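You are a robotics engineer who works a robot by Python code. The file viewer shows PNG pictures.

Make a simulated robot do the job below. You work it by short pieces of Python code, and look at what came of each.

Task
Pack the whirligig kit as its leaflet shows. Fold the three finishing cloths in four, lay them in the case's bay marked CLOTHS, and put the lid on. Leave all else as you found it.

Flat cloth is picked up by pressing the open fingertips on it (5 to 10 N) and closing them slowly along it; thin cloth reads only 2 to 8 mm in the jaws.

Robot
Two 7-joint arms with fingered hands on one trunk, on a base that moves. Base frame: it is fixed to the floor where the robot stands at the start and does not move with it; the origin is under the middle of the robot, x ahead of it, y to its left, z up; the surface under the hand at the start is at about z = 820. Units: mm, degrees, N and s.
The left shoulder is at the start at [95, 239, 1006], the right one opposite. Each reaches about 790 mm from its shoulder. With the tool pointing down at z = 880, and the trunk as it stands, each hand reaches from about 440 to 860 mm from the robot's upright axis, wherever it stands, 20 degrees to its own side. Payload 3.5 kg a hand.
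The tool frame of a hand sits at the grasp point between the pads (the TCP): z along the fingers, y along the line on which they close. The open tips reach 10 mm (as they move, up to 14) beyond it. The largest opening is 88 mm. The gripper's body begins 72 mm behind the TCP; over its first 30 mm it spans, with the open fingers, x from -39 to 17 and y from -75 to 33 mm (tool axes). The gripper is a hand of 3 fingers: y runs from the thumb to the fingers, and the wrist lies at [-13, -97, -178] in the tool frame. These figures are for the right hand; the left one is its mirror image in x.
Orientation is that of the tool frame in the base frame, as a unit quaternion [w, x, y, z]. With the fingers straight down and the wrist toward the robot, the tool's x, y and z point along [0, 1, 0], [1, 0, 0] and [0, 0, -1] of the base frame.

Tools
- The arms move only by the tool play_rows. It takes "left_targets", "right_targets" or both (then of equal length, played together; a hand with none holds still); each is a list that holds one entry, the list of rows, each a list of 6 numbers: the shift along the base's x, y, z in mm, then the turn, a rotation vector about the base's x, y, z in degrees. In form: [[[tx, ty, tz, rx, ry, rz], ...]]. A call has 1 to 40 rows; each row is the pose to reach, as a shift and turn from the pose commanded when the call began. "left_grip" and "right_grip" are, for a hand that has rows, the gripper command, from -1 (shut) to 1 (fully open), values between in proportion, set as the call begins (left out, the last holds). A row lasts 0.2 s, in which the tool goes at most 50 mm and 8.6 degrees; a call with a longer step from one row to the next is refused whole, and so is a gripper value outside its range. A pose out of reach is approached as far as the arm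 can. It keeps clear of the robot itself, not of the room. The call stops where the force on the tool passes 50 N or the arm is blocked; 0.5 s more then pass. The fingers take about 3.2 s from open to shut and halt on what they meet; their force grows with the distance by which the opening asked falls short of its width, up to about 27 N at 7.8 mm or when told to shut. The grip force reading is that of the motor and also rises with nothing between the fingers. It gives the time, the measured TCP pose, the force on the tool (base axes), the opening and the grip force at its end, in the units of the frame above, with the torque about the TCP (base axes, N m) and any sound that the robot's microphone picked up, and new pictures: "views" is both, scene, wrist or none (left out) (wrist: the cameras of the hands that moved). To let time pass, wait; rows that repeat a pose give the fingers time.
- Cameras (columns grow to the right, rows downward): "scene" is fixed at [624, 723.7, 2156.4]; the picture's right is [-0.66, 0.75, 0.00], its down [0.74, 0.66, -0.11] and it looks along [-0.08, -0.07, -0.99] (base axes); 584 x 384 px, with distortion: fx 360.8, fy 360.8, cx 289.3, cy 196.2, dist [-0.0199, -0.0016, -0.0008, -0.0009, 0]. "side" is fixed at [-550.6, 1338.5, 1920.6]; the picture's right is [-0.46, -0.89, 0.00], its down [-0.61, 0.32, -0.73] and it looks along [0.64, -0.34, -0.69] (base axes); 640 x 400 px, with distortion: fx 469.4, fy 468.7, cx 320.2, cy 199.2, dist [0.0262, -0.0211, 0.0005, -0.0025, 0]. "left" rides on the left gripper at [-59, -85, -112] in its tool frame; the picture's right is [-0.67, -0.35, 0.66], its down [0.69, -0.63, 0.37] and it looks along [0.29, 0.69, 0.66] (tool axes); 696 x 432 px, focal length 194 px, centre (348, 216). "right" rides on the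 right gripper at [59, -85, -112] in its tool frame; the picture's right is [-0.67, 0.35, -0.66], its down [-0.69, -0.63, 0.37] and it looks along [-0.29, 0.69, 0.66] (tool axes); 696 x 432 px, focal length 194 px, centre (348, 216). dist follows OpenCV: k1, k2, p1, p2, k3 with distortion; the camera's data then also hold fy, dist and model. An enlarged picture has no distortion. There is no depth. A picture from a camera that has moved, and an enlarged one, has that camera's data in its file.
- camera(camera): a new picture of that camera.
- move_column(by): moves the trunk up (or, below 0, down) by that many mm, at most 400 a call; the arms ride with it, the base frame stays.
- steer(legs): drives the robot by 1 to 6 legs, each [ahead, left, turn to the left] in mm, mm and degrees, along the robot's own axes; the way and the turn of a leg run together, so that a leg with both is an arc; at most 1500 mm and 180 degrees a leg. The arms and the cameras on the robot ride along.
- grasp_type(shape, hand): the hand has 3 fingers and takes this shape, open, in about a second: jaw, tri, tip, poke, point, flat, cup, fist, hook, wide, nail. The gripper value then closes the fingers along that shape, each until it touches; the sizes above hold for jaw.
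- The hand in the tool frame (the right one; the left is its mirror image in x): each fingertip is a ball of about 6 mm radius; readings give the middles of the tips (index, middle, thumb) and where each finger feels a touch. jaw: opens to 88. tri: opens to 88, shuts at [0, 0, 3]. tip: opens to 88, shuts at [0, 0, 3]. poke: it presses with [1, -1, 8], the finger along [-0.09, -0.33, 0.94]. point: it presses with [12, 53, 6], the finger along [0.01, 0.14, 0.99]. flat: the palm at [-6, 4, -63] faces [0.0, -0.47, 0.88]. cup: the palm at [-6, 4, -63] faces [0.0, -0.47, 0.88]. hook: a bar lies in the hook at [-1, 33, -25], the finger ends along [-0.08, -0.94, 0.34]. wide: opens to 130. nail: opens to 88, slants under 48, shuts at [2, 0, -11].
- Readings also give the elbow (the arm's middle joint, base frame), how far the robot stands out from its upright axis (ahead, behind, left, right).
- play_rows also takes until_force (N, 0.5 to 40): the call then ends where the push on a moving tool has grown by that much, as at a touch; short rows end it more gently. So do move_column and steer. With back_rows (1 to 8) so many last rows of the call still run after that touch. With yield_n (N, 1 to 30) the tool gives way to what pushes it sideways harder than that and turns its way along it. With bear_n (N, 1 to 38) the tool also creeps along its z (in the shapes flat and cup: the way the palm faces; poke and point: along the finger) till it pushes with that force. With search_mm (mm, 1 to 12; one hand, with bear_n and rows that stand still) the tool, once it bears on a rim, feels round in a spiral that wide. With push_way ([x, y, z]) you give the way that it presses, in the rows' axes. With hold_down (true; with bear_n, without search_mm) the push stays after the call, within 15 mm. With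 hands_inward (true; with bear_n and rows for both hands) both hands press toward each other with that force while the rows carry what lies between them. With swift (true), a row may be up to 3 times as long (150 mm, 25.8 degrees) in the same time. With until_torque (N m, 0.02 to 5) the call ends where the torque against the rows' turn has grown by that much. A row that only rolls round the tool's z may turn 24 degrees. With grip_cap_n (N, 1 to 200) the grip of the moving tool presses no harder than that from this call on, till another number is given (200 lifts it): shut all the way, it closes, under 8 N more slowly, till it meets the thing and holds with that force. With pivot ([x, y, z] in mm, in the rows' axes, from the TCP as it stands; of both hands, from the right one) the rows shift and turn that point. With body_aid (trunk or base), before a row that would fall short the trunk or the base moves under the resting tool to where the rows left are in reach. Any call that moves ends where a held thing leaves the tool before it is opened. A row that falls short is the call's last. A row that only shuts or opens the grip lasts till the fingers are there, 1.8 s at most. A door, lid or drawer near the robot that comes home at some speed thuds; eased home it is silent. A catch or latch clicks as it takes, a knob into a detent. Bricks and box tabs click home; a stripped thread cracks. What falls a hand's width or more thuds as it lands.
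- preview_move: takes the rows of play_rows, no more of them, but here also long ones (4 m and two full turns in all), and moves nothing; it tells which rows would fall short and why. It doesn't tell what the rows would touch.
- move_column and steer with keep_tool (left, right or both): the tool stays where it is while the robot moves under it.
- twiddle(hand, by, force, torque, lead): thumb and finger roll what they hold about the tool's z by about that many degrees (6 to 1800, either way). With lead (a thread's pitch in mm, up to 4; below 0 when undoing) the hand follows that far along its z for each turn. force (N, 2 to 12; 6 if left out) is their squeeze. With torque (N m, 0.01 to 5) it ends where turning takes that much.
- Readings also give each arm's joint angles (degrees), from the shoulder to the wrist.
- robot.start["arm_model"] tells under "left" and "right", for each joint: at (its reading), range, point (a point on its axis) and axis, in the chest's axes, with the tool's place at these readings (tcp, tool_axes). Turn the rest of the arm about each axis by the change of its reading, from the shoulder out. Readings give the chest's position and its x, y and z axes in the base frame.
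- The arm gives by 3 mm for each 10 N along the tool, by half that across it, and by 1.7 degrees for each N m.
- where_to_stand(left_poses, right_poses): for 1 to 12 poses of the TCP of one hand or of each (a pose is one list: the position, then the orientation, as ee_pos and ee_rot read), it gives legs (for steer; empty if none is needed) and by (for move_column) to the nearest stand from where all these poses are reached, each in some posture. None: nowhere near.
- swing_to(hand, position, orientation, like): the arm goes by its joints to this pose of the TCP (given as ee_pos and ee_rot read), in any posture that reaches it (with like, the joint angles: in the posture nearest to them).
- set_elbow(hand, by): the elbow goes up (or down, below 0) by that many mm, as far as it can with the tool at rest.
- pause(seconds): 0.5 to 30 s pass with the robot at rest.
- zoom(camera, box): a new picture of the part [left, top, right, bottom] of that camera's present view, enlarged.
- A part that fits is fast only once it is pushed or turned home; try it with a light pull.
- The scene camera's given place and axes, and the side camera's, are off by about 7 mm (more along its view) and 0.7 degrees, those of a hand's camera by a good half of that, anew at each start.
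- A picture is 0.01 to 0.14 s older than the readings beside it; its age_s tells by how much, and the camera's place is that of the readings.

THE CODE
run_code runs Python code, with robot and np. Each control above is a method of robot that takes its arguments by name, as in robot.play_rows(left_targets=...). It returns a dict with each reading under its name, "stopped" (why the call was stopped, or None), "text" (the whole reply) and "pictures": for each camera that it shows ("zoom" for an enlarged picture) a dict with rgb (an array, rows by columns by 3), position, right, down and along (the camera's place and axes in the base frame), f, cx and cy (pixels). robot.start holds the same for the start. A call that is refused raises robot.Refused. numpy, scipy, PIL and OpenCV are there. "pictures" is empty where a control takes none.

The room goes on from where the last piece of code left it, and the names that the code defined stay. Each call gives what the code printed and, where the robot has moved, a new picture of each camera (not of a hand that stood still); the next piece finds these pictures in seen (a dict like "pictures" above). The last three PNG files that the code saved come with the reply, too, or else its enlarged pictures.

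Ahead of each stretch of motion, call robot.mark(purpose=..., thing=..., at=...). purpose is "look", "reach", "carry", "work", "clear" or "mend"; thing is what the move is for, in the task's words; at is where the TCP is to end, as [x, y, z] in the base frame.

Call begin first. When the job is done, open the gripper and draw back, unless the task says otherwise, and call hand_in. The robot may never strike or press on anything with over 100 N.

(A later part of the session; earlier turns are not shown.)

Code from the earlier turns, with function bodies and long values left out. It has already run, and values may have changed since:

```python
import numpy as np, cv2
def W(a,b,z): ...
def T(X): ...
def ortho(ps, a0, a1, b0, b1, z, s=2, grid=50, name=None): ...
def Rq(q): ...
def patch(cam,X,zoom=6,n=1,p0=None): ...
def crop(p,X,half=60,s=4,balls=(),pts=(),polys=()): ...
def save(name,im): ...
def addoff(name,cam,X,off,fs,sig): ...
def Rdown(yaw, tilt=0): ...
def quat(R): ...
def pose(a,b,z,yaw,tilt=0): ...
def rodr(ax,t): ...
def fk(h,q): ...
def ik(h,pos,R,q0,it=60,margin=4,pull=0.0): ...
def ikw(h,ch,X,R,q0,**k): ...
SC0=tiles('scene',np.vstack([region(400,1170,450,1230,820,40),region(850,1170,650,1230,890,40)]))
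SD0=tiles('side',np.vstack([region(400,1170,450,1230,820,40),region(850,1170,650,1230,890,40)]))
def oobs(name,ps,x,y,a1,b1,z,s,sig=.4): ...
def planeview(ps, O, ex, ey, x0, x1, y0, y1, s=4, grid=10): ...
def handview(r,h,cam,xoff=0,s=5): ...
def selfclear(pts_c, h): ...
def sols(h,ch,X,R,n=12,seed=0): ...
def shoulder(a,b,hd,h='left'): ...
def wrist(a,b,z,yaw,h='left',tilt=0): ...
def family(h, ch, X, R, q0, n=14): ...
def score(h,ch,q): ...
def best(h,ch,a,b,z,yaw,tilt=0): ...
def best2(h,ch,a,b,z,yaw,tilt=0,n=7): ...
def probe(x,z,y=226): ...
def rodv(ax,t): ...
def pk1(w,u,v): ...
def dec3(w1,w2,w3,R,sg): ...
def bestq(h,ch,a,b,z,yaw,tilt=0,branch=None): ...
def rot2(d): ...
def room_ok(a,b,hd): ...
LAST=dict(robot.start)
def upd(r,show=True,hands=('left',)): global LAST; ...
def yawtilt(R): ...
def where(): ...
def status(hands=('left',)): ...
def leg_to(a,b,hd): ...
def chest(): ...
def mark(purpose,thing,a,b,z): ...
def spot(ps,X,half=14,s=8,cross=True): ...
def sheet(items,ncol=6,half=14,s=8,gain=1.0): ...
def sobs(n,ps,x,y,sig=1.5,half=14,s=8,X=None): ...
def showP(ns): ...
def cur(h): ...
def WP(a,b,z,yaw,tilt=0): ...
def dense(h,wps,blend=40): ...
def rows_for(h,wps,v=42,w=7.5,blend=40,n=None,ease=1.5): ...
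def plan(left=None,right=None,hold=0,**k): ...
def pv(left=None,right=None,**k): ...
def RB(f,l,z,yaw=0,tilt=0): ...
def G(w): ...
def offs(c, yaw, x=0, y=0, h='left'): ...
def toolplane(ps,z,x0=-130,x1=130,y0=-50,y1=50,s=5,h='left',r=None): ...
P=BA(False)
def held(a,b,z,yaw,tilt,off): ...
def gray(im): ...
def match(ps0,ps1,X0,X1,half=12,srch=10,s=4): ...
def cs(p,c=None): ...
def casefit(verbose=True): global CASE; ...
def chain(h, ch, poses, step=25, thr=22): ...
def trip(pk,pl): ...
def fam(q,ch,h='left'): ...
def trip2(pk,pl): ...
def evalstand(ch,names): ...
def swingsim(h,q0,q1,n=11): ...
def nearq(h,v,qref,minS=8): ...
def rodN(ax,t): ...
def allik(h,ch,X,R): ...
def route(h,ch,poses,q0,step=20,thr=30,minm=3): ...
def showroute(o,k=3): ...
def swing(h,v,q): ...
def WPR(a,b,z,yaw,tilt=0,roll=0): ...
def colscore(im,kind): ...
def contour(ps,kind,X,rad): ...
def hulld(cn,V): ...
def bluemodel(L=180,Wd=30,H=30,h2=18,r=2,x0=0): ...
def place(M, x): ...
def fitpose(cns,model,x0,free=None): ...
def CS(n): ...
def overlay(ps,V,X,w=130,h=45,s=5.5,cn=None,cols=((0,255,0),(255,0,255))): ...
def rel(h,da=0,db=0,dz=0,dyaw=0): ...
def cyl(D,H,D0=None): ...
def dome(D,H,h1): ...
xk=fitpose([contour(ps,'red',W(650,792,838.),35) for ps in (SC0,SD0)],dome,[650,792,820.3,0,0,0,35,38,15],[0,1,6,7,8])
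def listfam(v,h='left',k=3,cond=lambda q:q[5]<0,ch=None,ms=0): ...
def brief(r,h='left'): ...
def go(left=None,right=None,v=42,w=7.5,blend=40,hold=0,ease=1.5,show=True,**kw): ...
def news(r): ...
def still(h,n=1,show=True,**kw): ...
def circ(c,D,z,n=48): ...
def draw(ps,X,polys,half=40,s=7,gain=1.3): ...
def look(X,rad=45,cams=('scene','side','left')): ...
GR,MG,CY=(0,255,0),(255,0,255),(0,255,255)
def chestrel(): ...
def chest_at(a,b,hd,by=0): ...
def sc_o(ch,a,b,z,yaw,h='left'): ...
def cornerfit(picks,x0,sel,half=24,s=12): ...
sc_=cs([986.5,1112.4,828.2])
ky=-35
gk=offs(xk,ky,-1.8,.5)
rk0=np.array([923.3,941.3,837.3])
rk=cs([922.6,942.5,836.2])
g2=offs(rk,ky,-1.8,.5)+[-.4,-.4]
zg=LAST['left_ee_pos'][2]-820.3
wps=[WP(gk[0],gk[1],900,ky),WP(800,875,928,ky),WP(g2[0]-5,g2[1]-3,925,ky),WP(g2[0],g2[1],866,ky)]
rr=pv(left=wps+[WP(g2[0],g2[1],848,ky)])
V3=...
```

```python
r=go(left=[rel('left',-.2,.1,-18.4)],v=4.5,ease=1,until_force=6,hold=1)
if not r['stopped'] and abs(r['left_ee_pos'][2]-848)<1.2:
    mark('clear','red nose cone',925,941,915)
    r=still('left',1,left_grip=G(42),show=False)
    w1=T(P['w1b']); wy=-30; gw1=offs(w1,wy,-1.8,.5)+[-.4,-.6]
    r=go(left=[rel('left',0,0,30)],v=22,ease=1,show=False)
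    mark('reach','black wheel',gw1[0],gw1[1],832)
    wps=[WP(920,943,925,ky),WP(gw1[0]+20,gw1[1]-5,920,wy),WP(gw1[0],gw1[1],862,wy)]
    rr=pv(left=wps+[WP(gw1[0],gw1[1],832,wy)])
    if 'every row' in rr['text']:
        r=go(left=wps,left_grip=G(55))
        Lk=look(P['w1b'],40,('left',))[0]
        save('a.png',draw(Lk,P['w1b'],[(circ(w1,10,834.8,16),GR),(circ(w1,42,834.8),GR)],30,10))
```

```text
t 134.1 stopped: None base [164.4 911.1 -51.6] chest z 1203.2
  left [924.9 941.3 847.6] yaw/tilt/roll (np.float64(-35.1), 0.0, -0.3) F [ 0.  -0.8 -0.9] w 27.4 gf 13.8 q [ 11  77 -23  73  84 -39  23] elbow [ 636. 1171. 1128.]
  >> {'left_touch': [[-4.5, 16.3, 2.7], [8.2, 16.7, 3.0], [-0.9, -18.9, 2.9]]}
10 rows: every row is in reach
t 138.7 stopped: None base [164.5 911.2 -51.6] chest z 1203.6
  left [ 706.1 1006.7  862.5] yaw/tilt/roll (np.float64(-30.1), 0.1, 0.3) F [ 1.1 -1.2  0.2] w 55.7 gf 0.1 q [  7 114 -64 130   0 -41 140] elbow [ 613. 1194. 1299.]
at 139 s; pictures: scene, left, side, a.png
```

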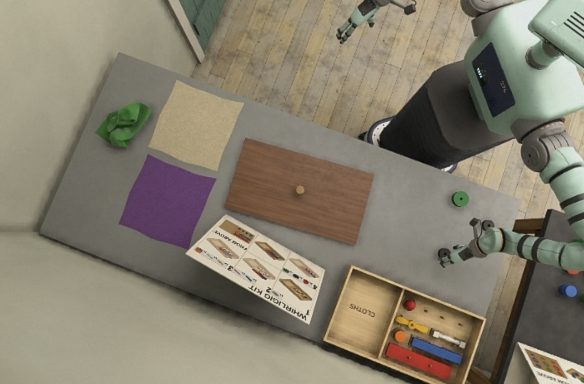

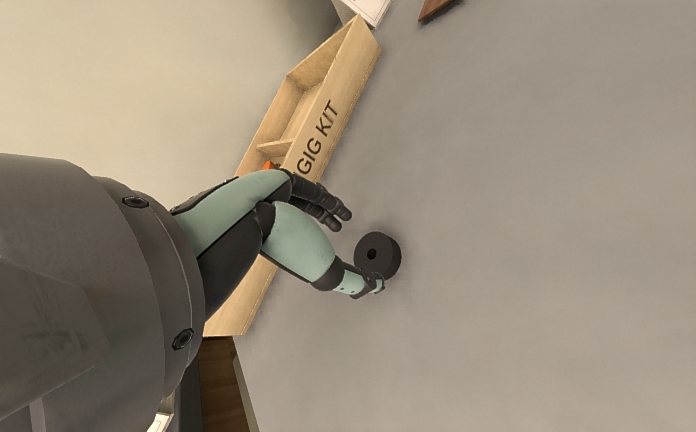

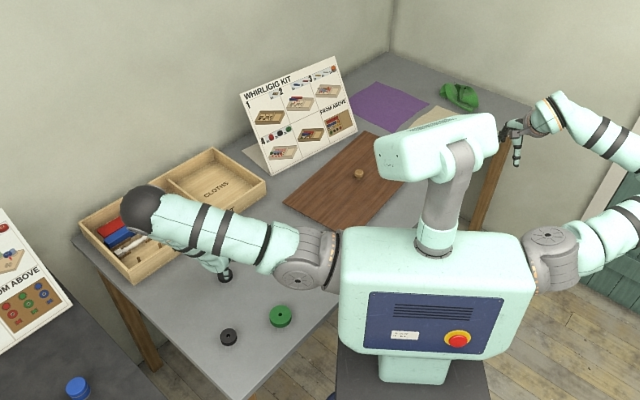

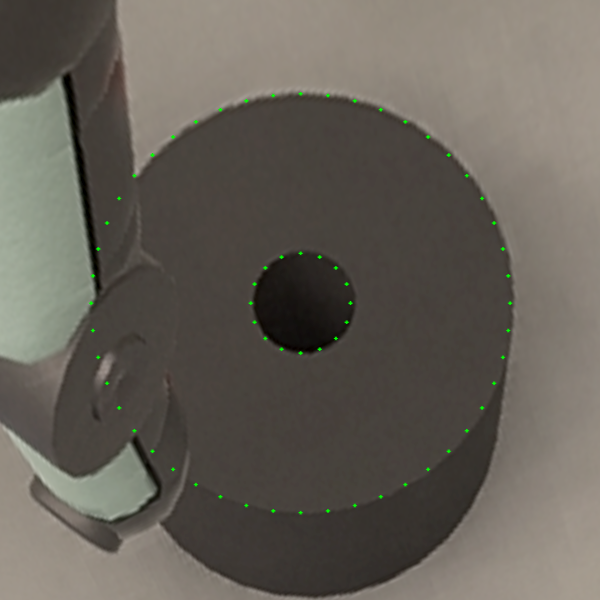

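```python
def findhole(ps,X,half=12,s=10):
    a,b,z=T(X); im=ortho(ps,a-half,a+half,b-half,b+half,z,s,0); g=cv2.GaussianBlur(np.log(im.astype(np.float32).sum(2)+15),(0,0),1.5)
    t=np.zeros((141,141),np.float32); yy,xx=np.mgrid[-70:71,-70:71]; rr=np.hypot(xx,yy); t[(rr>=38)&(rr<49)]=-1/((rr>=38)&(rr<49)).sum(); t[(rr>=53)&(rr<64)]=1/((rr>=53)&(rr<64)).sum()
    c=cv2.matchTemplate(g,t,cv2.TM_CCORR); y,x=np.unravel_index(c.argmax(),c.shape); return np.array([a+half-(y+70)/s,b+half-(x+70)/s,z]),float(c.max())
def wheelcheck(pegc,ztop,D):
    X0,R0=cur('left'); c=T(X0+R0.apply([1.6,-.6,0])); c[2]=ztop; V3=look(W(c[0],c[1],ztop-10),50); out={}
    for nm,ps in zip(('scene','side','left'),V3):
        if ps: out[nm]=findhole(ps,W(*c)); print('  hole by',nm,out[nm][0]-pegc*[1,1,0],round(out[nm][1],2))
    h=out['left'][0]
    save('a.png',np.hstack([draw(ps,W(c[0],c[1],ztop-15),[(circ(h,10,ztop,16),CY),(circ(h,D,ztop),CY),(circ(pegc,8,828.2,16),GR),(circ(pegc,4,852,8),GR)],42,6) for ps in V3]))
    save('b.png',sheet([(n,V3[2],CS(n)) for n in ['pegG','peg1','peg2','pegP','crS1']],5,gain=1.3))
    return out
r=go(left=[WP(gw1[0]+.2,gw1[1]+.2,831.4,wy)],v=12)
r=still('left',1,left_grip=-1,grip_cap_n=16); zg=LAST['left_ee_pos'][2]-820.3
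k2=cs(T(P['peg2'])); g2=offs(k2,wy,-1.6,.6)+[-.5,-.5]
wps=[WP(gw1[0],gw1[1],895,wy),WP(800,1006,920,wy),WP(g2[0]-5,g2[1],918,wy),WP(g2[0],g2[1],871,wy)]
rr=pv(left=wps+[WP(g2[0],g2[1],840,wy)])
mark('carry','black wheel',g2[0],g2[1],840)
if 'every row' in rr['text']:
    r=go(left=wps,v=34,hold=1,blend=28)
    o=wheelcheck(k2,LAST['left_ee_pos'][2]-zg+14.5,42)
```

```text
t 140.1 stopped: None base [164.4 911.1 -51.6] chest z 1203.5
  left [ 707.4 1005.4  830.9] yaw/tilt/roll (np.float64(-30.1), -0.2, -0.4) F [-0.1 -1.5 -0.8] w 55.7 gf 0.1 q [  7 107 -65 126  -1 -41 139] elbow [ 621. 1200. 1265.]
t 141.8 stopped: None base [164.4 911.1 -51.6] chest z 1203.5
  left [ 707.6 1005.4  831. ] yaw/tilt/roll (np.float64(-30.1), -0.2, -0.4) F [-0.  -1.5 -0.7] w 32.2 gf 16.3 q [  7 107 -65 126  -1 -41 139] elbow [ 621. 1200. 1265.]
  >> {'left_touch': [[-4.3, 17.2, 2.6], [8.3, 18.1, 2.1], [1.4, -21.7, 2.0]]}
10 rows: every row is in reach
t 144.7 stopped: None base [164.4 911.1 -51.6] chest z 1203.6
  left [ 926.1 1005.8  871.2] yaw/tilt/roll (np.float64(-29.7), 0.2, 0.1) F [-1.6 -1.4 -0.8] w 30.8 gf 16.1 q [ -1  86 -19  77  90 -33  25] elbow [ 624. 1203. 1170.]
  >> {'left_touch': [[-4.0, 16.8, 2.2], [8.8, 17.5, 2.5], [1.1, -21.6, 3.1]]}
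  hole by scene [ -0.6   2.4 875. ] 0.81
  hole by side [ -3.    0.8 875. ] 0.39
  hole by left [ -0.7   1.8 875. ] 0.81
at 145 s; pictures: scene, left, side, a.png, b.png
```

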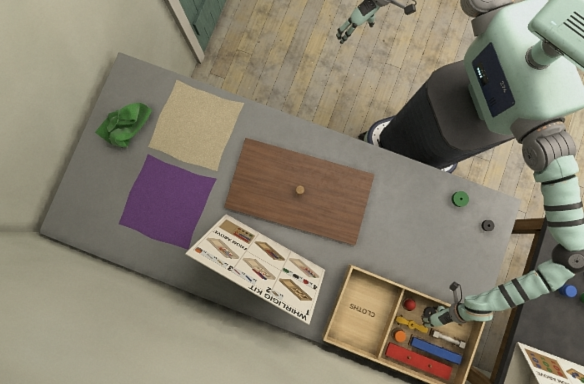

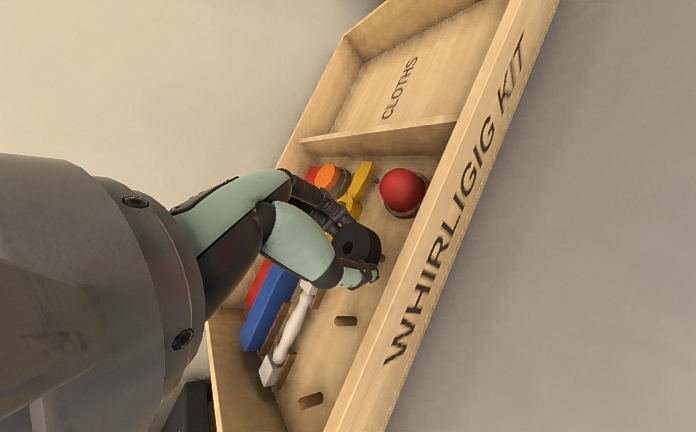

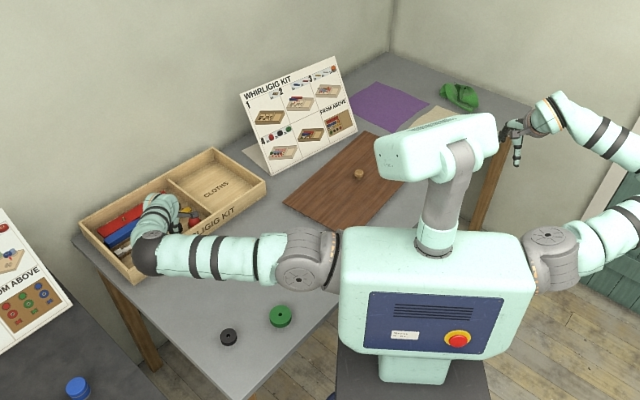

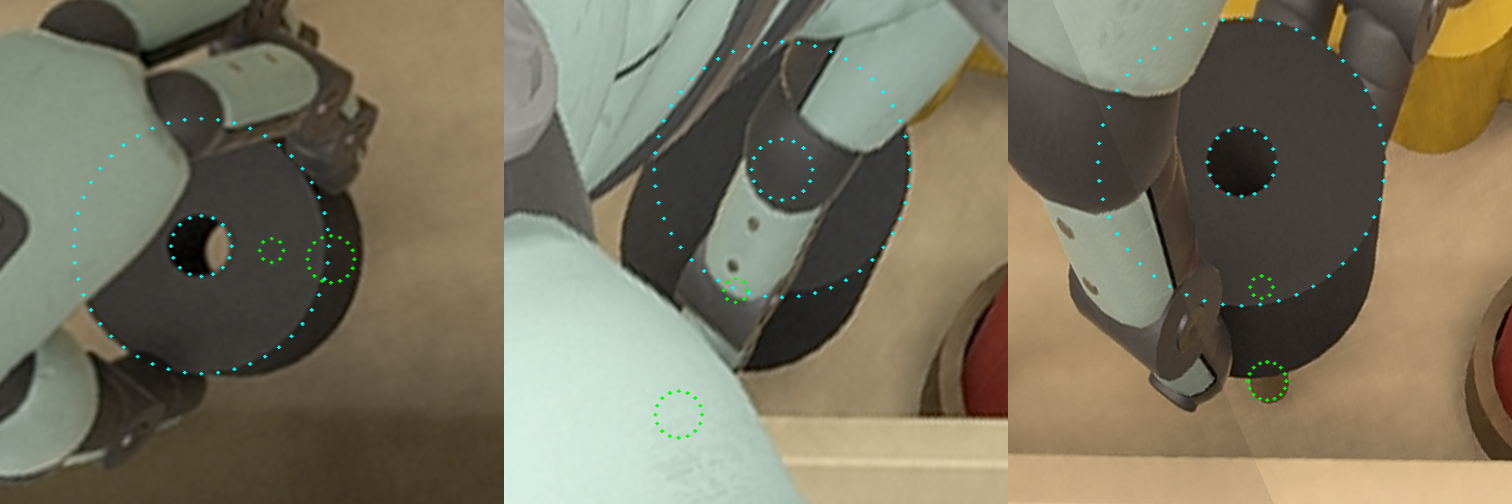

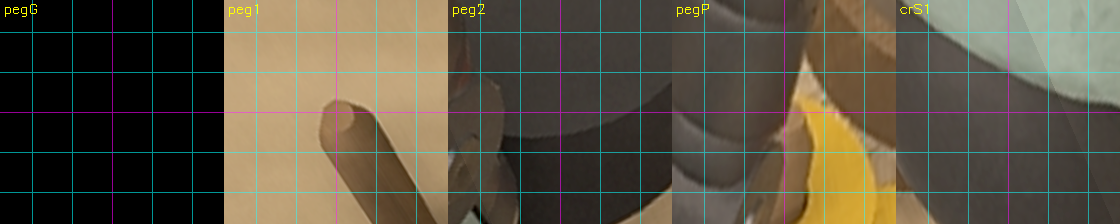

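```python
def seat(da,db,zt):
    dz=zt-LAST['left_ee_pos'][2]
    r=go(left=[rel('left',da,db,-5),rel('left',da,db,dz-.3)],v=5,blend=2,ease=1,until_force=6,hold=1)
    return not r['stopped'] and abs(r['left_ee_pos'][2]-zt)<1.3
if seat(.4,-2.1,828.3+zg):
    mark('clear','black wheel',925,1005,915)
    r=still('left',1,left_grip=G(48),show=False)
    r=go(left=[rel('left',0,0,35)],v=24,ease=1)
w2=T(P['w2b']); gr=T(P['gwb']); print(w2,gr)
for y in range(-180,1,20): print(y,round(sc_o(chest(),w2[0],w2[1],832,y)),round(sc_o(chest(),w2[0],w2[1],900,y)),'|',round(sc_o(chest(),gr[0],gr[1],832,y)),round(sc_o(chest(),gr[0],gr[1],900,y)))
for y in (-140,-120,-100):
    pv(left=[WP(920,1006,925,-32),WP(w2[0]+20,w2[1]-5,905,y),WP(w2[0],w2[1],832,y)])
```

```text
t 146.7 stopped: None base [164.4 911.1 -51.6] chest z 1203.6
  left [ 926.8 1003.5  838.6] yaw/tilt/roll (np.float64(-29.9), 0.1, 0.1) F [-1.1  0.7 -0.9] w 31.1 gf 15.8 q [  2  81 -21  73  86 -32  23] elbow [ 623. 1196. 1142.]
  >> {'left_touch': [[-4.3, 16.5, 3.6], [8.5, 17.3, 3.8], [0.6, -22.0, 3.4]]}
t 149.1 stopped: None base [164.4 911.1 -51.6] chest z 1203.5
  left [ 926.7 1003.3  872.6] yaw/tilt/roll (np.float64(-29.7), 0.1, 0.1) F [-1.4 -0.5 -1.9] w 48.2 gf 0.0 q [ -1  86 -19  77  90 -34  25] elbow [ 625. 1203. 1170.]
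[ 551.4 1129.3  835.2] [494.2 999.8 838.4]
-180 25 17 | 28 12
-160 24 17 | 27 12
-140 26 17 | 23 7
-120 28 20 | 17 1
-100 22 24 | 11 -99
-80 11 11 | 4 -99
-60 6 1 | -35 -99
-40 -1 -6 | -76 -99
-20 -2 -99 | -99 -99
0 3 -99 | -99 -99
19 rows: every row is in reach
16 rows: every row is in reach
14 rows: every row is in reach
at 149 s; pictures: scene, left, side
```

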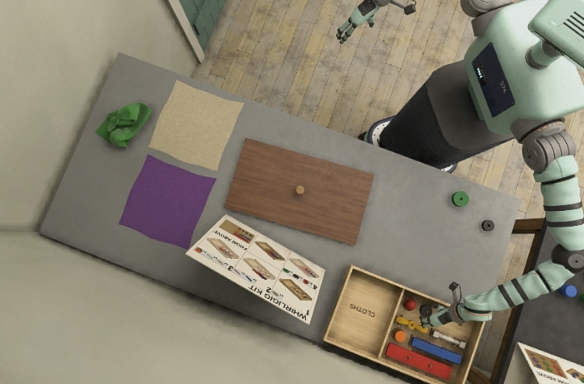

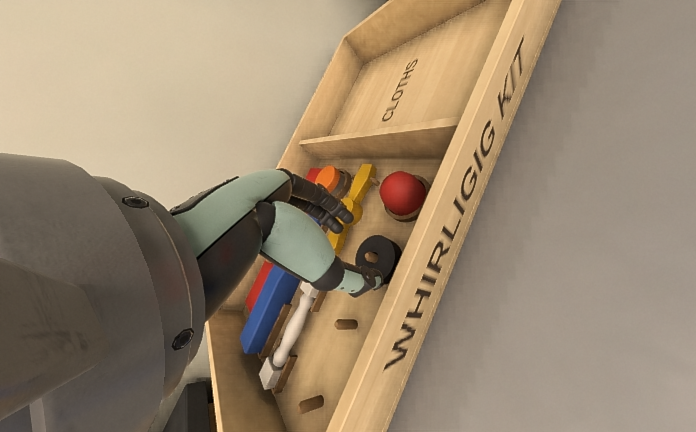

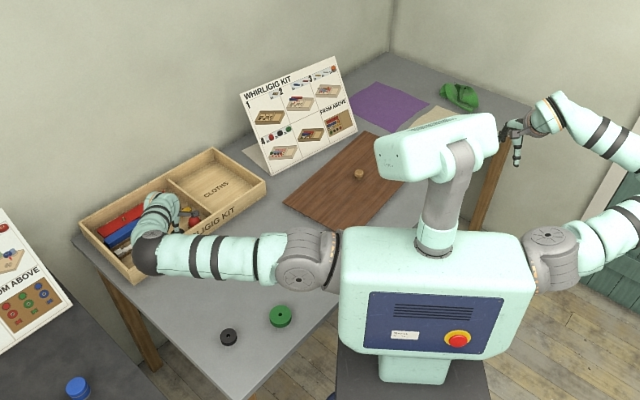

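```python
y2=-110; gw2=offs(w2,y2,-2.2,.8)
mark('reach','second black wheel',gw2[0],gw2[1],832)
r=go(left=[WP(920,1006,925,-32),WP(gw2[0]+20,gw2[1]-5,900,y2+3),WP(gw2[0],gw2[1],858,y2)],left_grip=G(55),w=8)
Lk=look(P['w2b'],40,('left',))[0]; hh,sc=findhole(Lk,P['w2b']); print(hh-w2,sc)
if sc>.4 and np.abs(hh-w2).max()<4 and not r['stopped']:
    gw2=offs(hh,y2,-2.2,.8)
    r=go(left=[WP(gw2[0],gw2[1],831.4,y2)],v=12)
    r=still('left',1,left_grip=-1,grip_cap_n=16); zg=LAST['left_ee_pos'][2]-820.5
    k1=cs(T(P['peg1'])); g2=offs(k1,wy,-2.8,1.5)+[-.5,-.5]
    wps=[WP(gw2[0]+5,gw2[1],885,y2+2),WP(790,1085,922,-55),WP(g2[0]-5,g2[1],918,wy),WP(g2[0],g2[1],871,wy)]
    rr=pv(left=wps+[WP(g2[0],g2[1],840,wy)])
    mark('carry','second black wheel',g2[0],g2[1],840)
    if 'every row' in rr['text']:
        r=go(left=wps,v=36,hold=1,blend=28)
        o=wheelcheck(k1,LAST['left_ee_pos'][2]-zg+14.5,42)
```

```text
t 152.7 stopped: None base [164.4 911.1 -51.6] chest z 1205.1
  left [ 548.7 1129.4  859.1] yaw/tilt/roll (np.float64(-110.0), 0.2, -0.3) F [ 0.5 -1.2 -1.3] w 54.9 gf 0.0 q [-55  31  40 122 125 -98 -59] elbow [ 330. 1319. 1084.]
[ 0.8 -0.4  0. ] 1.1152350902557373
t 153.8 stopped: None base [164.4 911.1 -51.6] chest z 1205.1
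  left [ 550.1 1129.3  830.9] yaw/tilt/roll (np.float64(-110.0), -0.2, 0.1) F [-0.7 -0.5  0.3] w 54.9 gf 0.0 q [-52  29  37 118 121 -97 -62] elbow [ 328. 1309. 1066.]
t 155.5 stopped: None base [164.4 911.1 -51.6] chest z 1205.1
  left [ 550.  1129.2  831.1] yaw/tilt/roll (np.float64(-110.0), -0.2, 0.1) F [-0.8 -0.3  0.3] w 32.2 gf 16.1 q [-52  29  37 118 121 -97 -62] elbow [ 328. 1309. 1066.]
  >> {'left_touch': [[-5.0, 20.2, 3.3], [8.1, 18.4, 4.0], [-0.6, -20.8, 2.0]]}
15 rows: every row is in reach
t 159.3 stopped: None base [164.4 911.1 -51.6] chest z 1204.4
  left [ 928.2 1065.4  870.1] yaw/tilt/roll (np.float64(-30.2), 0.2, 0.0) F [ 0.4 -2.4 -1.5] w 31.9 gf 16.0 q [ -8  61  23  72  83 -62   8] elbow [ 576. 1214. 1065.]
  >> {'left_touch': [[-5.3, 18.2, 3.3], [8.2, 17.0, 4.0], [-1.4, -21.6, 1.9]]}
  hole by scene [  0.2  -2.3 874. ] 0.98
  hole by side [  2.9  -5.6 874. ] 0.31
  hole by left [  0.  -3. 874.] 0.85
at 159 s; pictures: scene, left, side, a.png, b.png
```

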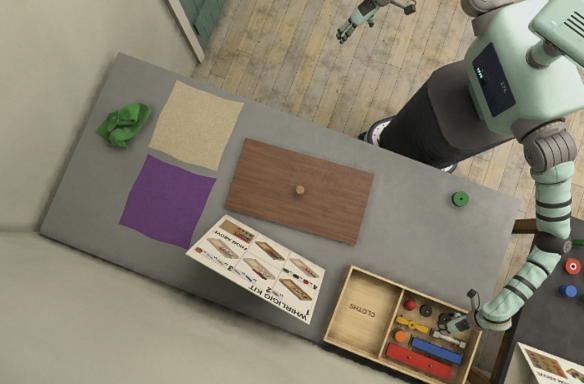

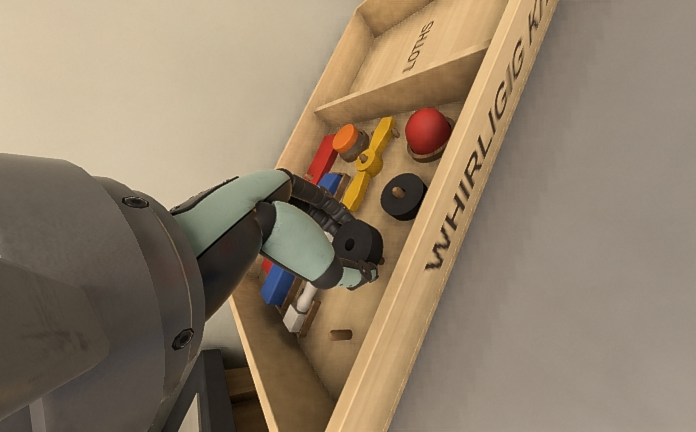

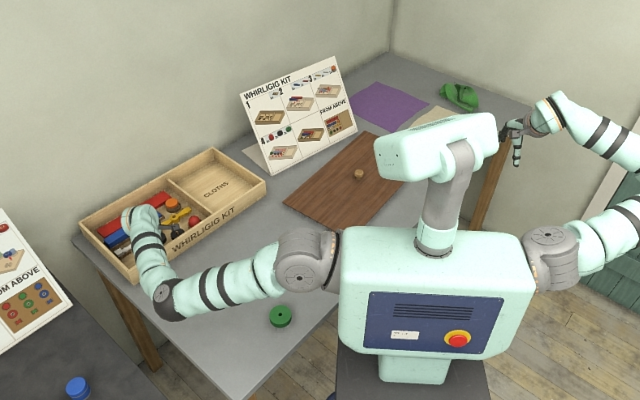

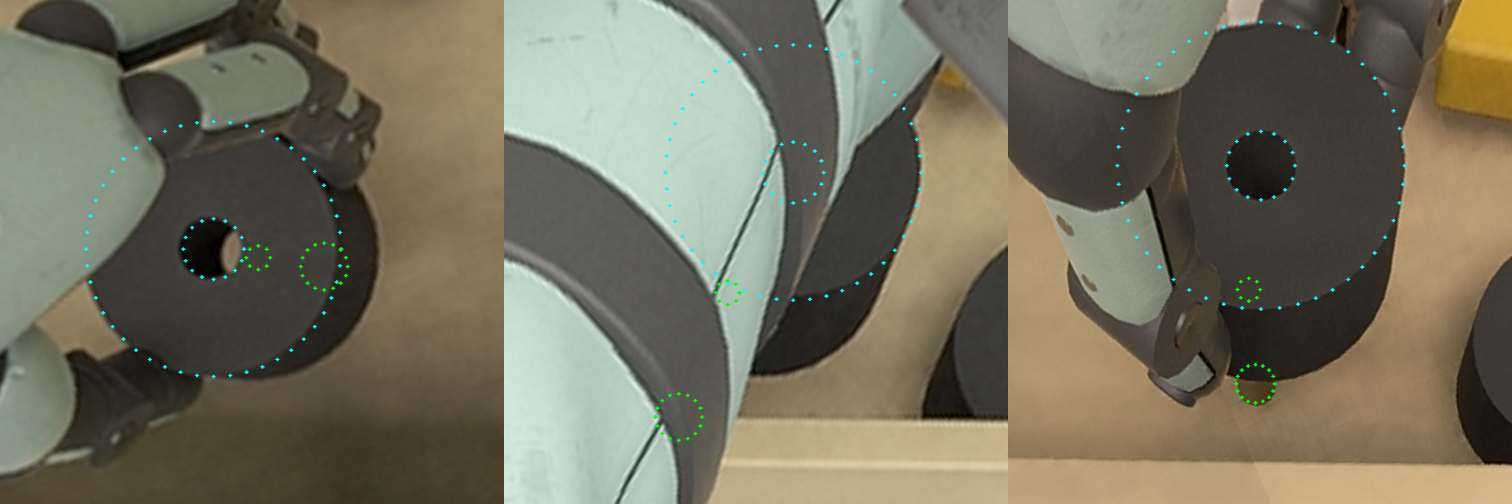

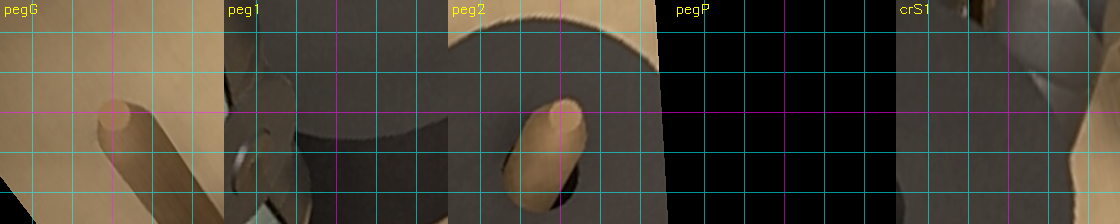

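```python
ok=seat(-.3,2.4,828.3+zg)
if ok:
    mark('clear','second black wheel',925,1068,915)
    r=still('left',1,left_grip=G(48),show=False)
    r=go(left=[rel('left',0,0,35)],v=24,ease=1,show=False)
    y3=-145; gg=offs(gr,y3,-1.8,.8)
    wps=[WP(920,1068,925,-32),WP(gg[0]+40,gg[1]+5,890,y3+8),WP(gg[0],gg[1],858,y3)]
    rr=pv(left=wps+[WP(gg[0],gg[1],833,y3)],w=8); ok='every row' in rr['text']
if ok:
    mark('reach','green wheel',gg[0],gg[1],833)
    r=go(left=wps,left_grip=G(71),w=8)
    Lk=look(P['gwb'],40,('left',))[0]; hh,sc=findhole(Lk,P['gwb']); print(hh-gr,sc); ok=sc>.4 and np.abs(hh-gr).max()<4 and not r['stopped']
if ok:
    gg=offs(hh,y3,-1.8,.8)
    r=go(left=[WP(gg[0],gg[1],833.3,y3)],v=12)
    r=still('left',1,left_grip=-1,grip_cap_n=18); zg=LAST['left_ee_pos'][2]-820.5
    k3=cs(T(P['pegG'])); y4=-40; g2=offs(k3,y4,-1.8,1)+[-.5,-.5]
    wps=[WP(gg[0]+15,gg[1]+2,872,y3+2),WP(780,1090,925,-75),WP(g2[0]-5,g2[1]-2,920,y4),WP(g2[0],g2[1],873,y4)]
    rr=pv(left=wps+[WP(g2[0],g2[1],841,y4)])
    mark('carry','green wheel',g2[0],g2[1],841)
    if 'every row' in rr['text']:
        r=go(left=wps,v=36,hold=1,blend=28)
        o=wheelcheck(k3,LAST['left_ee_pos'][2]-zg+18,58)
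```

```text
t 160.5 stopped: stopped in row 5 (left hand): the held thing left the tool; the commanded pose is now the measured one base [164.4 911.1 -51.6] chest z 1204.4
  left [ 927.  1067.4  854.9] yaw/tilt/roll (np.float64(-30.2), 0.2, 0.0) F [-0.8 -0.2 -0.8] w 12.3 gf 0.1 q [ -7  59  23  71  82 -60   5] elbow [ 574. 1212. 1058.]
  >> {'stopped in row 5 (left hand)': 'the held thing left the tool; the commanded pose is now the measured one'}
at 161 s; pictures: scene, left, side
```

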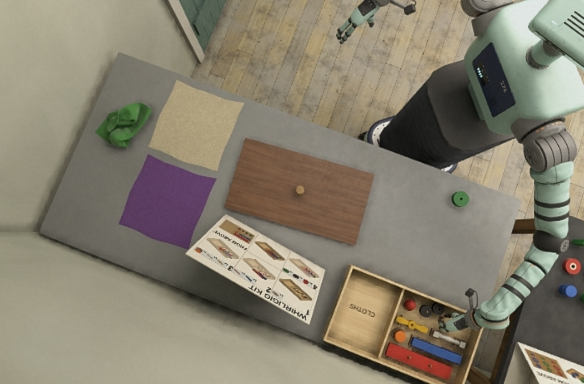

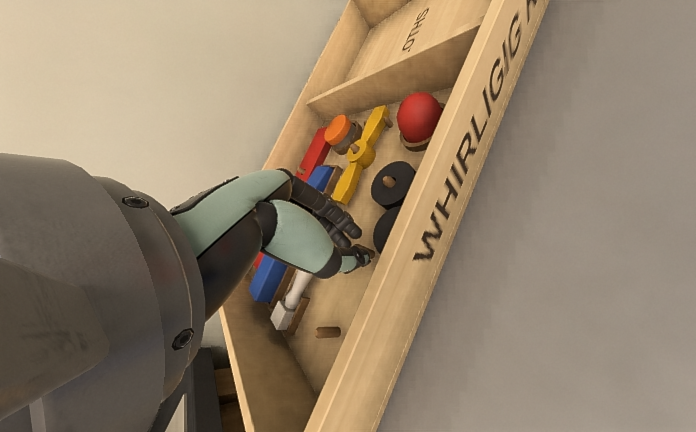

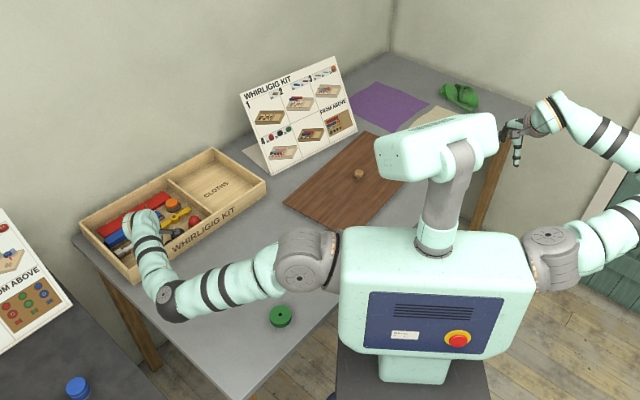

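```python
X=W(915,1040,840.); V3=look(X,60)
save('a.png',np.hstack([np.clip(255*(ortho(ps,860,990,970,1110,842.7,5.5,10)/255.)**.65,0,255).astype(np.uint8) for ps in (V3[0],V3[2])]))
casefit();
```

```text
case [4.28, -0.05, -0.55] n 6 res 0.17
at 161 s; pictures: a.png
```

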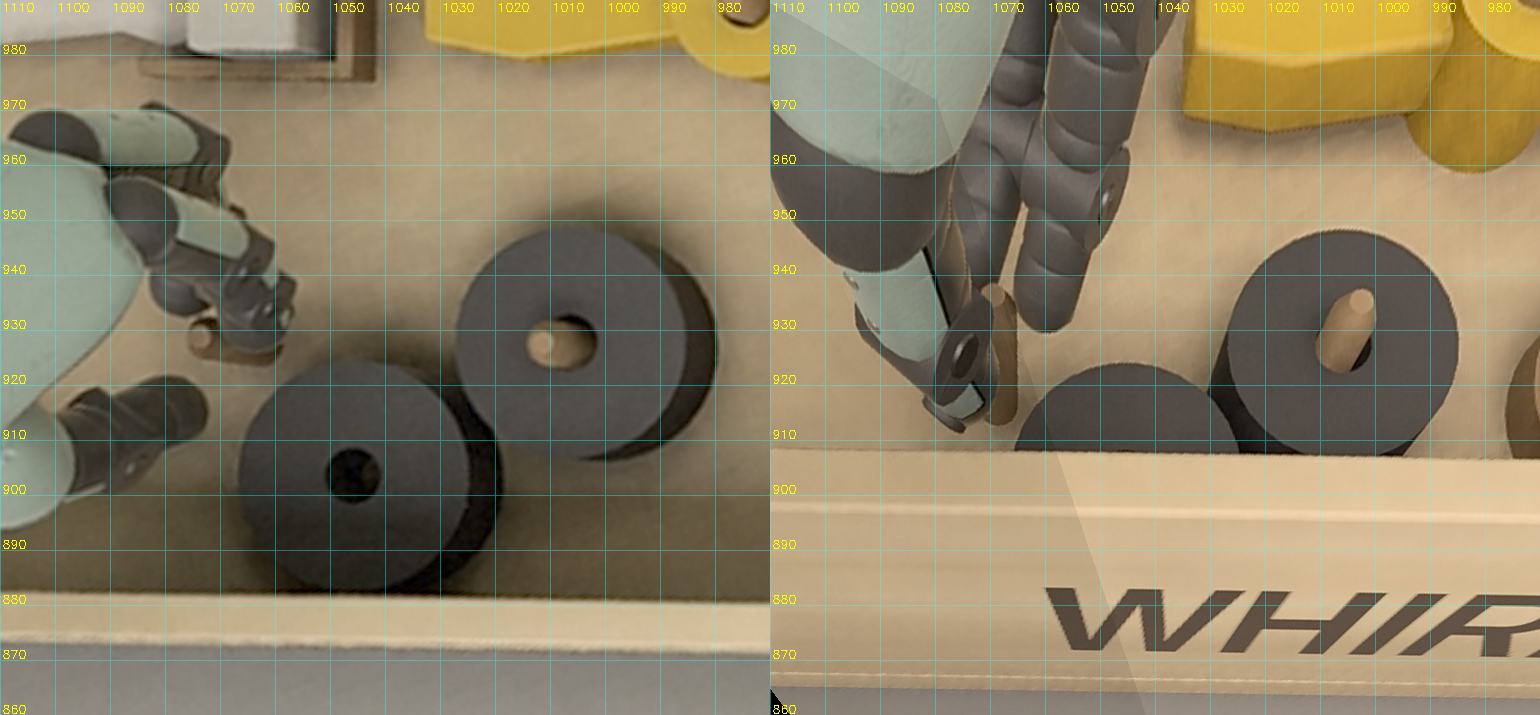

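```python
wc,sc=findhole(V3[0],W(903.6,1046,842.7)); print(wc,sc)
for y in (80,75):
    listfam((wc[0],wc[1],839,y),k=3)
    pv(left=[rel('left',0,0,40),WP(wc[0]+3,wc[1],905,y),WP(wc[0],wc[1],839,y),WP(wc[0],wc[1],875,y),WP(928,1069,875,y),WP(928,1069,839,y)],w=8,blend=10)
```

```text
[ 903.5 1045.9  842.7] 1.3596125841140747
(np.float64(903.4999999999999), np.float64(1045.9), 839, 80)
   [ 71  23 119  61 -94 -65  89] 28 [ 617  861 1105]
   [ 65  20 107  62 -77 -75  89] 40 [ 605  869 1074]
   [ 57  19  94  62 -60 -85  93] 42 [ 596  885 1045]
   [ 50  19  81  62 -44 -95  99] 42 [ 590  909 1021]
   [  43   22   68   62  -27 -105  106] 45 [ 588  937 1004]
   [  37   25   56   61  -10 -115  116] 48 [588 970 993]
   [  31   30   43   61    8 -123  126] 41 [ 592 1003  991]
   [  27   36   31   61   26 -128  137] 35 [ 599 1034  997]
   [  24   43   20   61   42 -131  147] 25 [ 609 1062 1011]
   [  22   50    7   60   57 -131  154] 18 [ 619 1085 1031]
   [  22   57   -6   60   69 -127  159] 13 [ 631 1101 1055]
   [  24   65  -20   61   79 -121  162] 10 [ 643 1110 1084]
   [  29   71  -37   61   88 -113  164] 8 [ 655 1111 1114]
   [  38   76  -58   61   96 -103  163] 9 [ 666 1103 1145]
   [ 51  79 -82  62 104 -93 162] 10 [ 674 1087 1174]
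   [  66   78 -108   62  112  -83  159] 13 [ 681 1063 1199]
   [  77   74 -131   61  121  -72  154] 16 [ 684 1034 1216]
   [  82   33  143   61 -133  -51   97] 4 [ 642  871 1165]
   [  77   28  131   61 -112  -57   91] 16 [ 629  862 1136]
20 rows: every row is in reach
(np.float64(903.4999999999999), np.float64(1045.9), 839, 75)
   [ 72  22 119  65 -93 -61  80] 28 [ 612  855 1105]
   [ 65  19 107  65 -76 -71  81] 40 [ 600  863 1072]
   [ 57  17  94  65 -60 -82  85] 40 [ 590  880 1041]
   [ 50  18  81  65 -44 -92  91] 41 [ 583  905 1016]
   [  42   20   68   65  -27 -102   99] 43 [580 936 997]
   [  36   24   56   65  -10 -112  109] 47 [581 970 986]
   [  30   29   44   64    7 -120  120] 44 [ 585 1005  984]
   [  25   35   32   64   24 -126  131] 38 [ 592 1039  990]
   [  22   42   20   64   40 -129  141] 31 [ 602 1069 1005]
   [  20   50    9   64   54 -128  149] 23 [ 614 1093 1026]
   [  19   57   -4   64   66 -125  154] 18 [ 627 1110 1052]
   [  21   65  -18   64   76 -119  158] 14 [ 639 1120 1082]
   [  26   72  -35   64   85 -110  160] 12 [ 652 1120 1114]
   [  36   77  -56   65   93 -101  160] 12 [ 663 1112 1147]
   [ 50  81 -82  65 100 -91 159] 13 [ 673 1095 1178]
   [  66   80 -109   65  107  -80  157] 15 [ 680 1069 1204]
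   [  78   76 -133   65  116  -69  153] 14 [ 683 1038 1223]
   [  83   33  143   64 -132  -45   89] 4 [ 639  865 1168]
   [  78   27  132   65 -111  -52   83] 15 [ 625  855 1137]
19 rows: every row is in reach
at 161 s; pictures: scene, left, side
```

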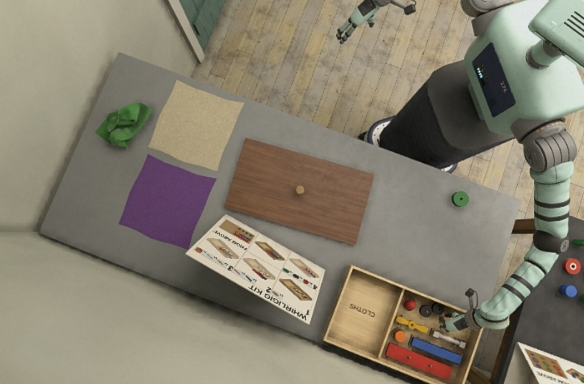

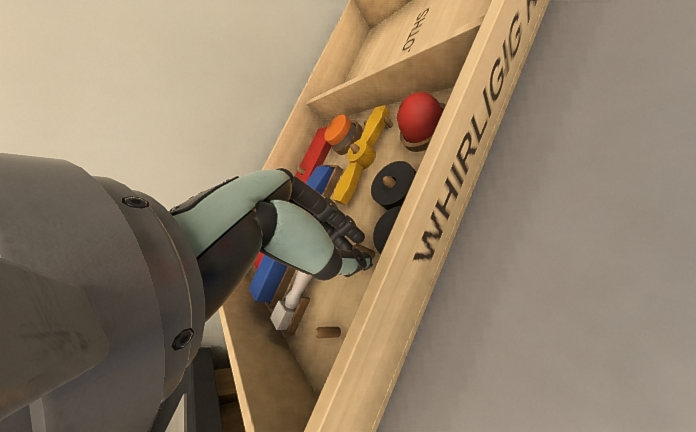

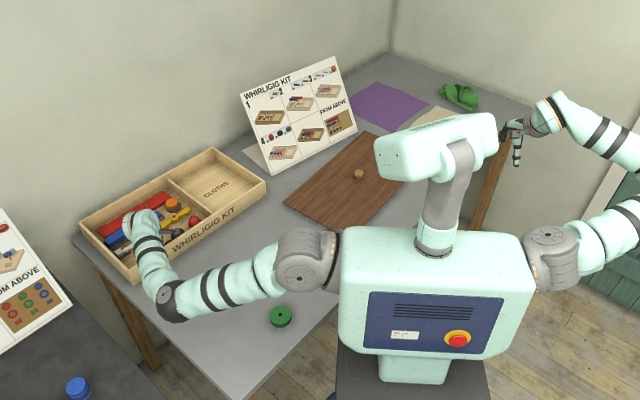

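```python
y5=81; g5=offs(wc,y5,-1.8,0)+[-.3,-.3]
mark('mend','second black wheel',g5[0],g5[1],839)
r=still('left',2,left_grip=G(49),show=False)
r=go(left=[rel('left',0,0,45,10),WP(g5[0]+8,g5[1]+3,905,y5-3),WP(g5[0],g5[1],866,y5)],w=8,blend=15)
print(r['left_fingertips'])
V3=look(W(905,1046,850.),60)
save('a.png',np.hstack([np.clip(255*(ortho(ps,860,970,985,1110,z,5.5,10)/255.)**.65,0,255).astype(np.uint8) for ps,z in ((V3[0],863),(V3[2],842.7))]))
print(findhole(V3[2],W(*wc)))
```

```text
t 165.9 stopped: None base [164.4 911.1 -51.6] chest z 1204.4
  left [ 904.6 1045.   865.8] yaw/tilt/roll (np.float64(80.9), 0.1, -0.0) F [ 0.7 -0.8 -0.2] w 47.6 gf 0.0 q [  24   44   20   65   50 -141  152] elbow [ 614. 1068. 1016.]
[[-5.1, 30.4, 3.9], [8.4, 31.3, 3.0], [-0.2, -30.4, 1.9]]
(array([ 903.3, 1044.2,  842.7]), 1.451554775238037)
at 166 s; pictures: scene, left, side, a.png
```

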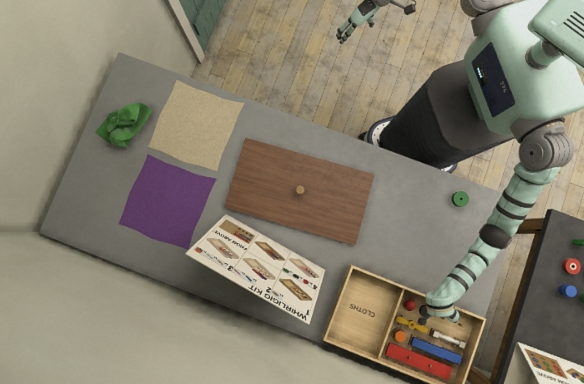

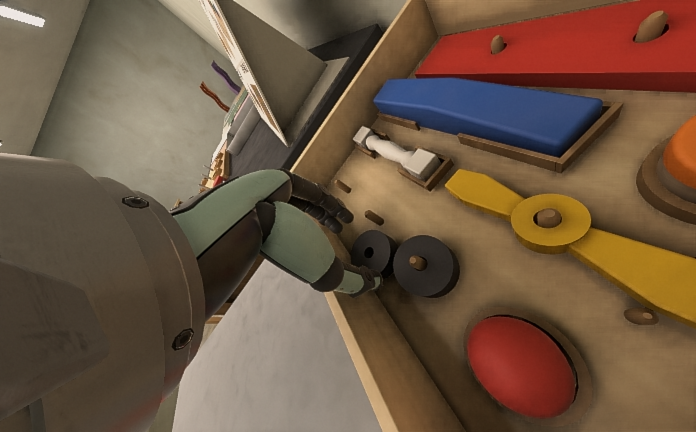

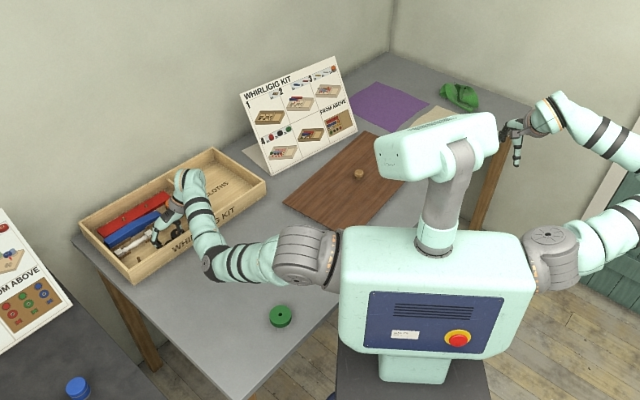

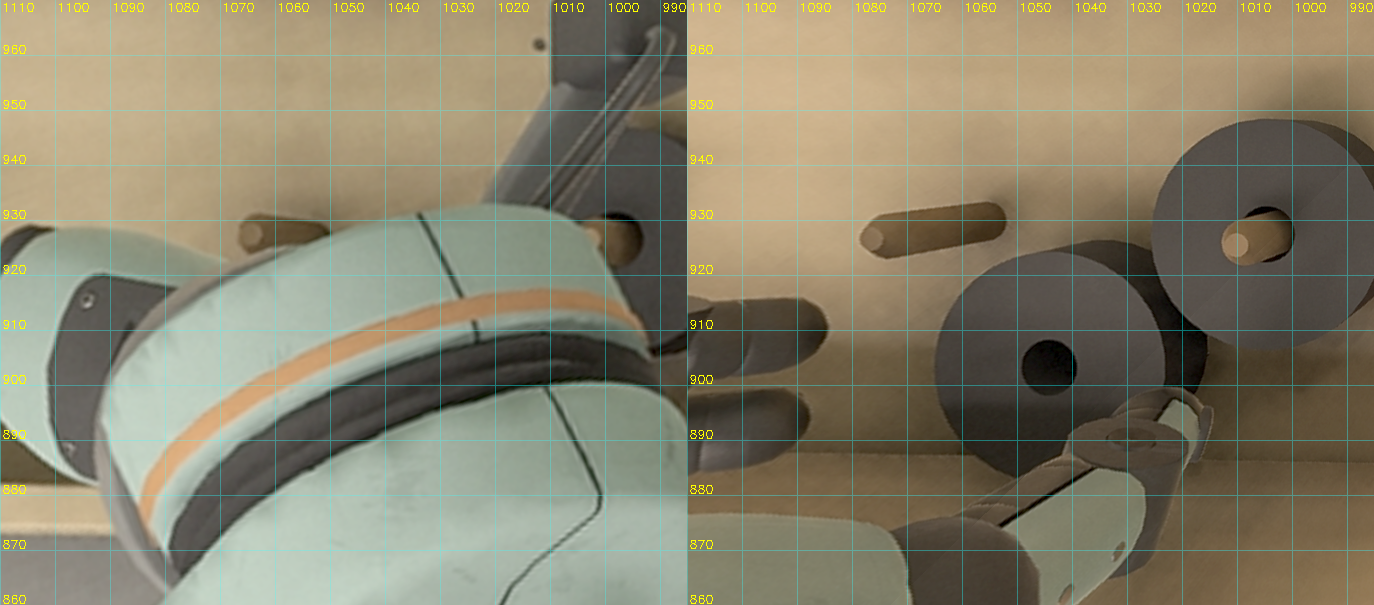

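```python
r=go(left=[WP(904.8,1044.1,858,y5),WP(904.8,1044.1,839.2,y5)],v=5,blend=2,ease=1,until_force=6)
if not r['stopped']:
    r=still('left',1,left_grip=-1,grip_cap_n=7)
    if r['left_grip_force']<5: r=still('left',2)
    zg=LAST['left_ee_pos'][2]-828.3
    if r['left_grip_width']>33:
        g2=offs(k1,y5,-1.6,.8)+[-.3,-1.6]
        r=go(left=[WP(905.5,1044.5,868,y5),WP(g2[0],g2[1],870,y5)],v=12,blend=8,ease=1)
        o=wheelcheck(k1,LAST['left_ee_pos'][2]-zg+14.5,42)
```

```text
t 167.8 stopped: None base [164.4 911.1 -51.6] chest z 1205.2
  left [ 904.8 1044.9  839.7] yaw/tilt/roll (np.float64(80.8), 0.1, -0.0) F [-0.  -0.9 -1.5] w 47.6 gf 0.1 q [  23   45   16   61   48 -133  151] elbow [ 614. 1071. 1018.]
t 169.1 stopped: None base [164.4 911.1 -51.6] chest z 1205.1
  left [ 905.  1044.1  839.8] yaw/tilt/roll (np.float64(80.8), 0.1, -0.0) F [ 0.   0.  -1.5] w 35.3 gf 7.6 q [  23   45   16   61   48 -133  151] elbow [ 613. 1070. 1018.]
  >> {'left_touch': [[-4.0, 18.6, 3.2], [8.1, 19.7, 3.1], [1.5, -19.3, 2.2]]}
t 170.7 stopped: None base [164.4 911.1 -51.6] chest z 1205.1
  left [ 929.4 1068.6  870.3] yaw/tilt/roll (np.float64(81.3), 0.0, -0.0) F [-1.1 -1.6 -2. ] w 33.9 gf 6.7 q [  26   50   17   56   48 -131  146] elbow [ 631. 1074. 1042.]
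  >> {'left_touch': [[-4.0, 18.7, 3.5], [9.1, 18.7, 3.3], [1.3, -20.4, 2.7]]}
  hole by scene [ -1.8  -5.3 873.3] 0.3
  hole by side [ -2.1  -0.5 873.3] 0.78
  hole by left [ -3.   -1.5 873.3] 1.79
at 171 s; pictures: scene, left, side, a.png, b.png
```

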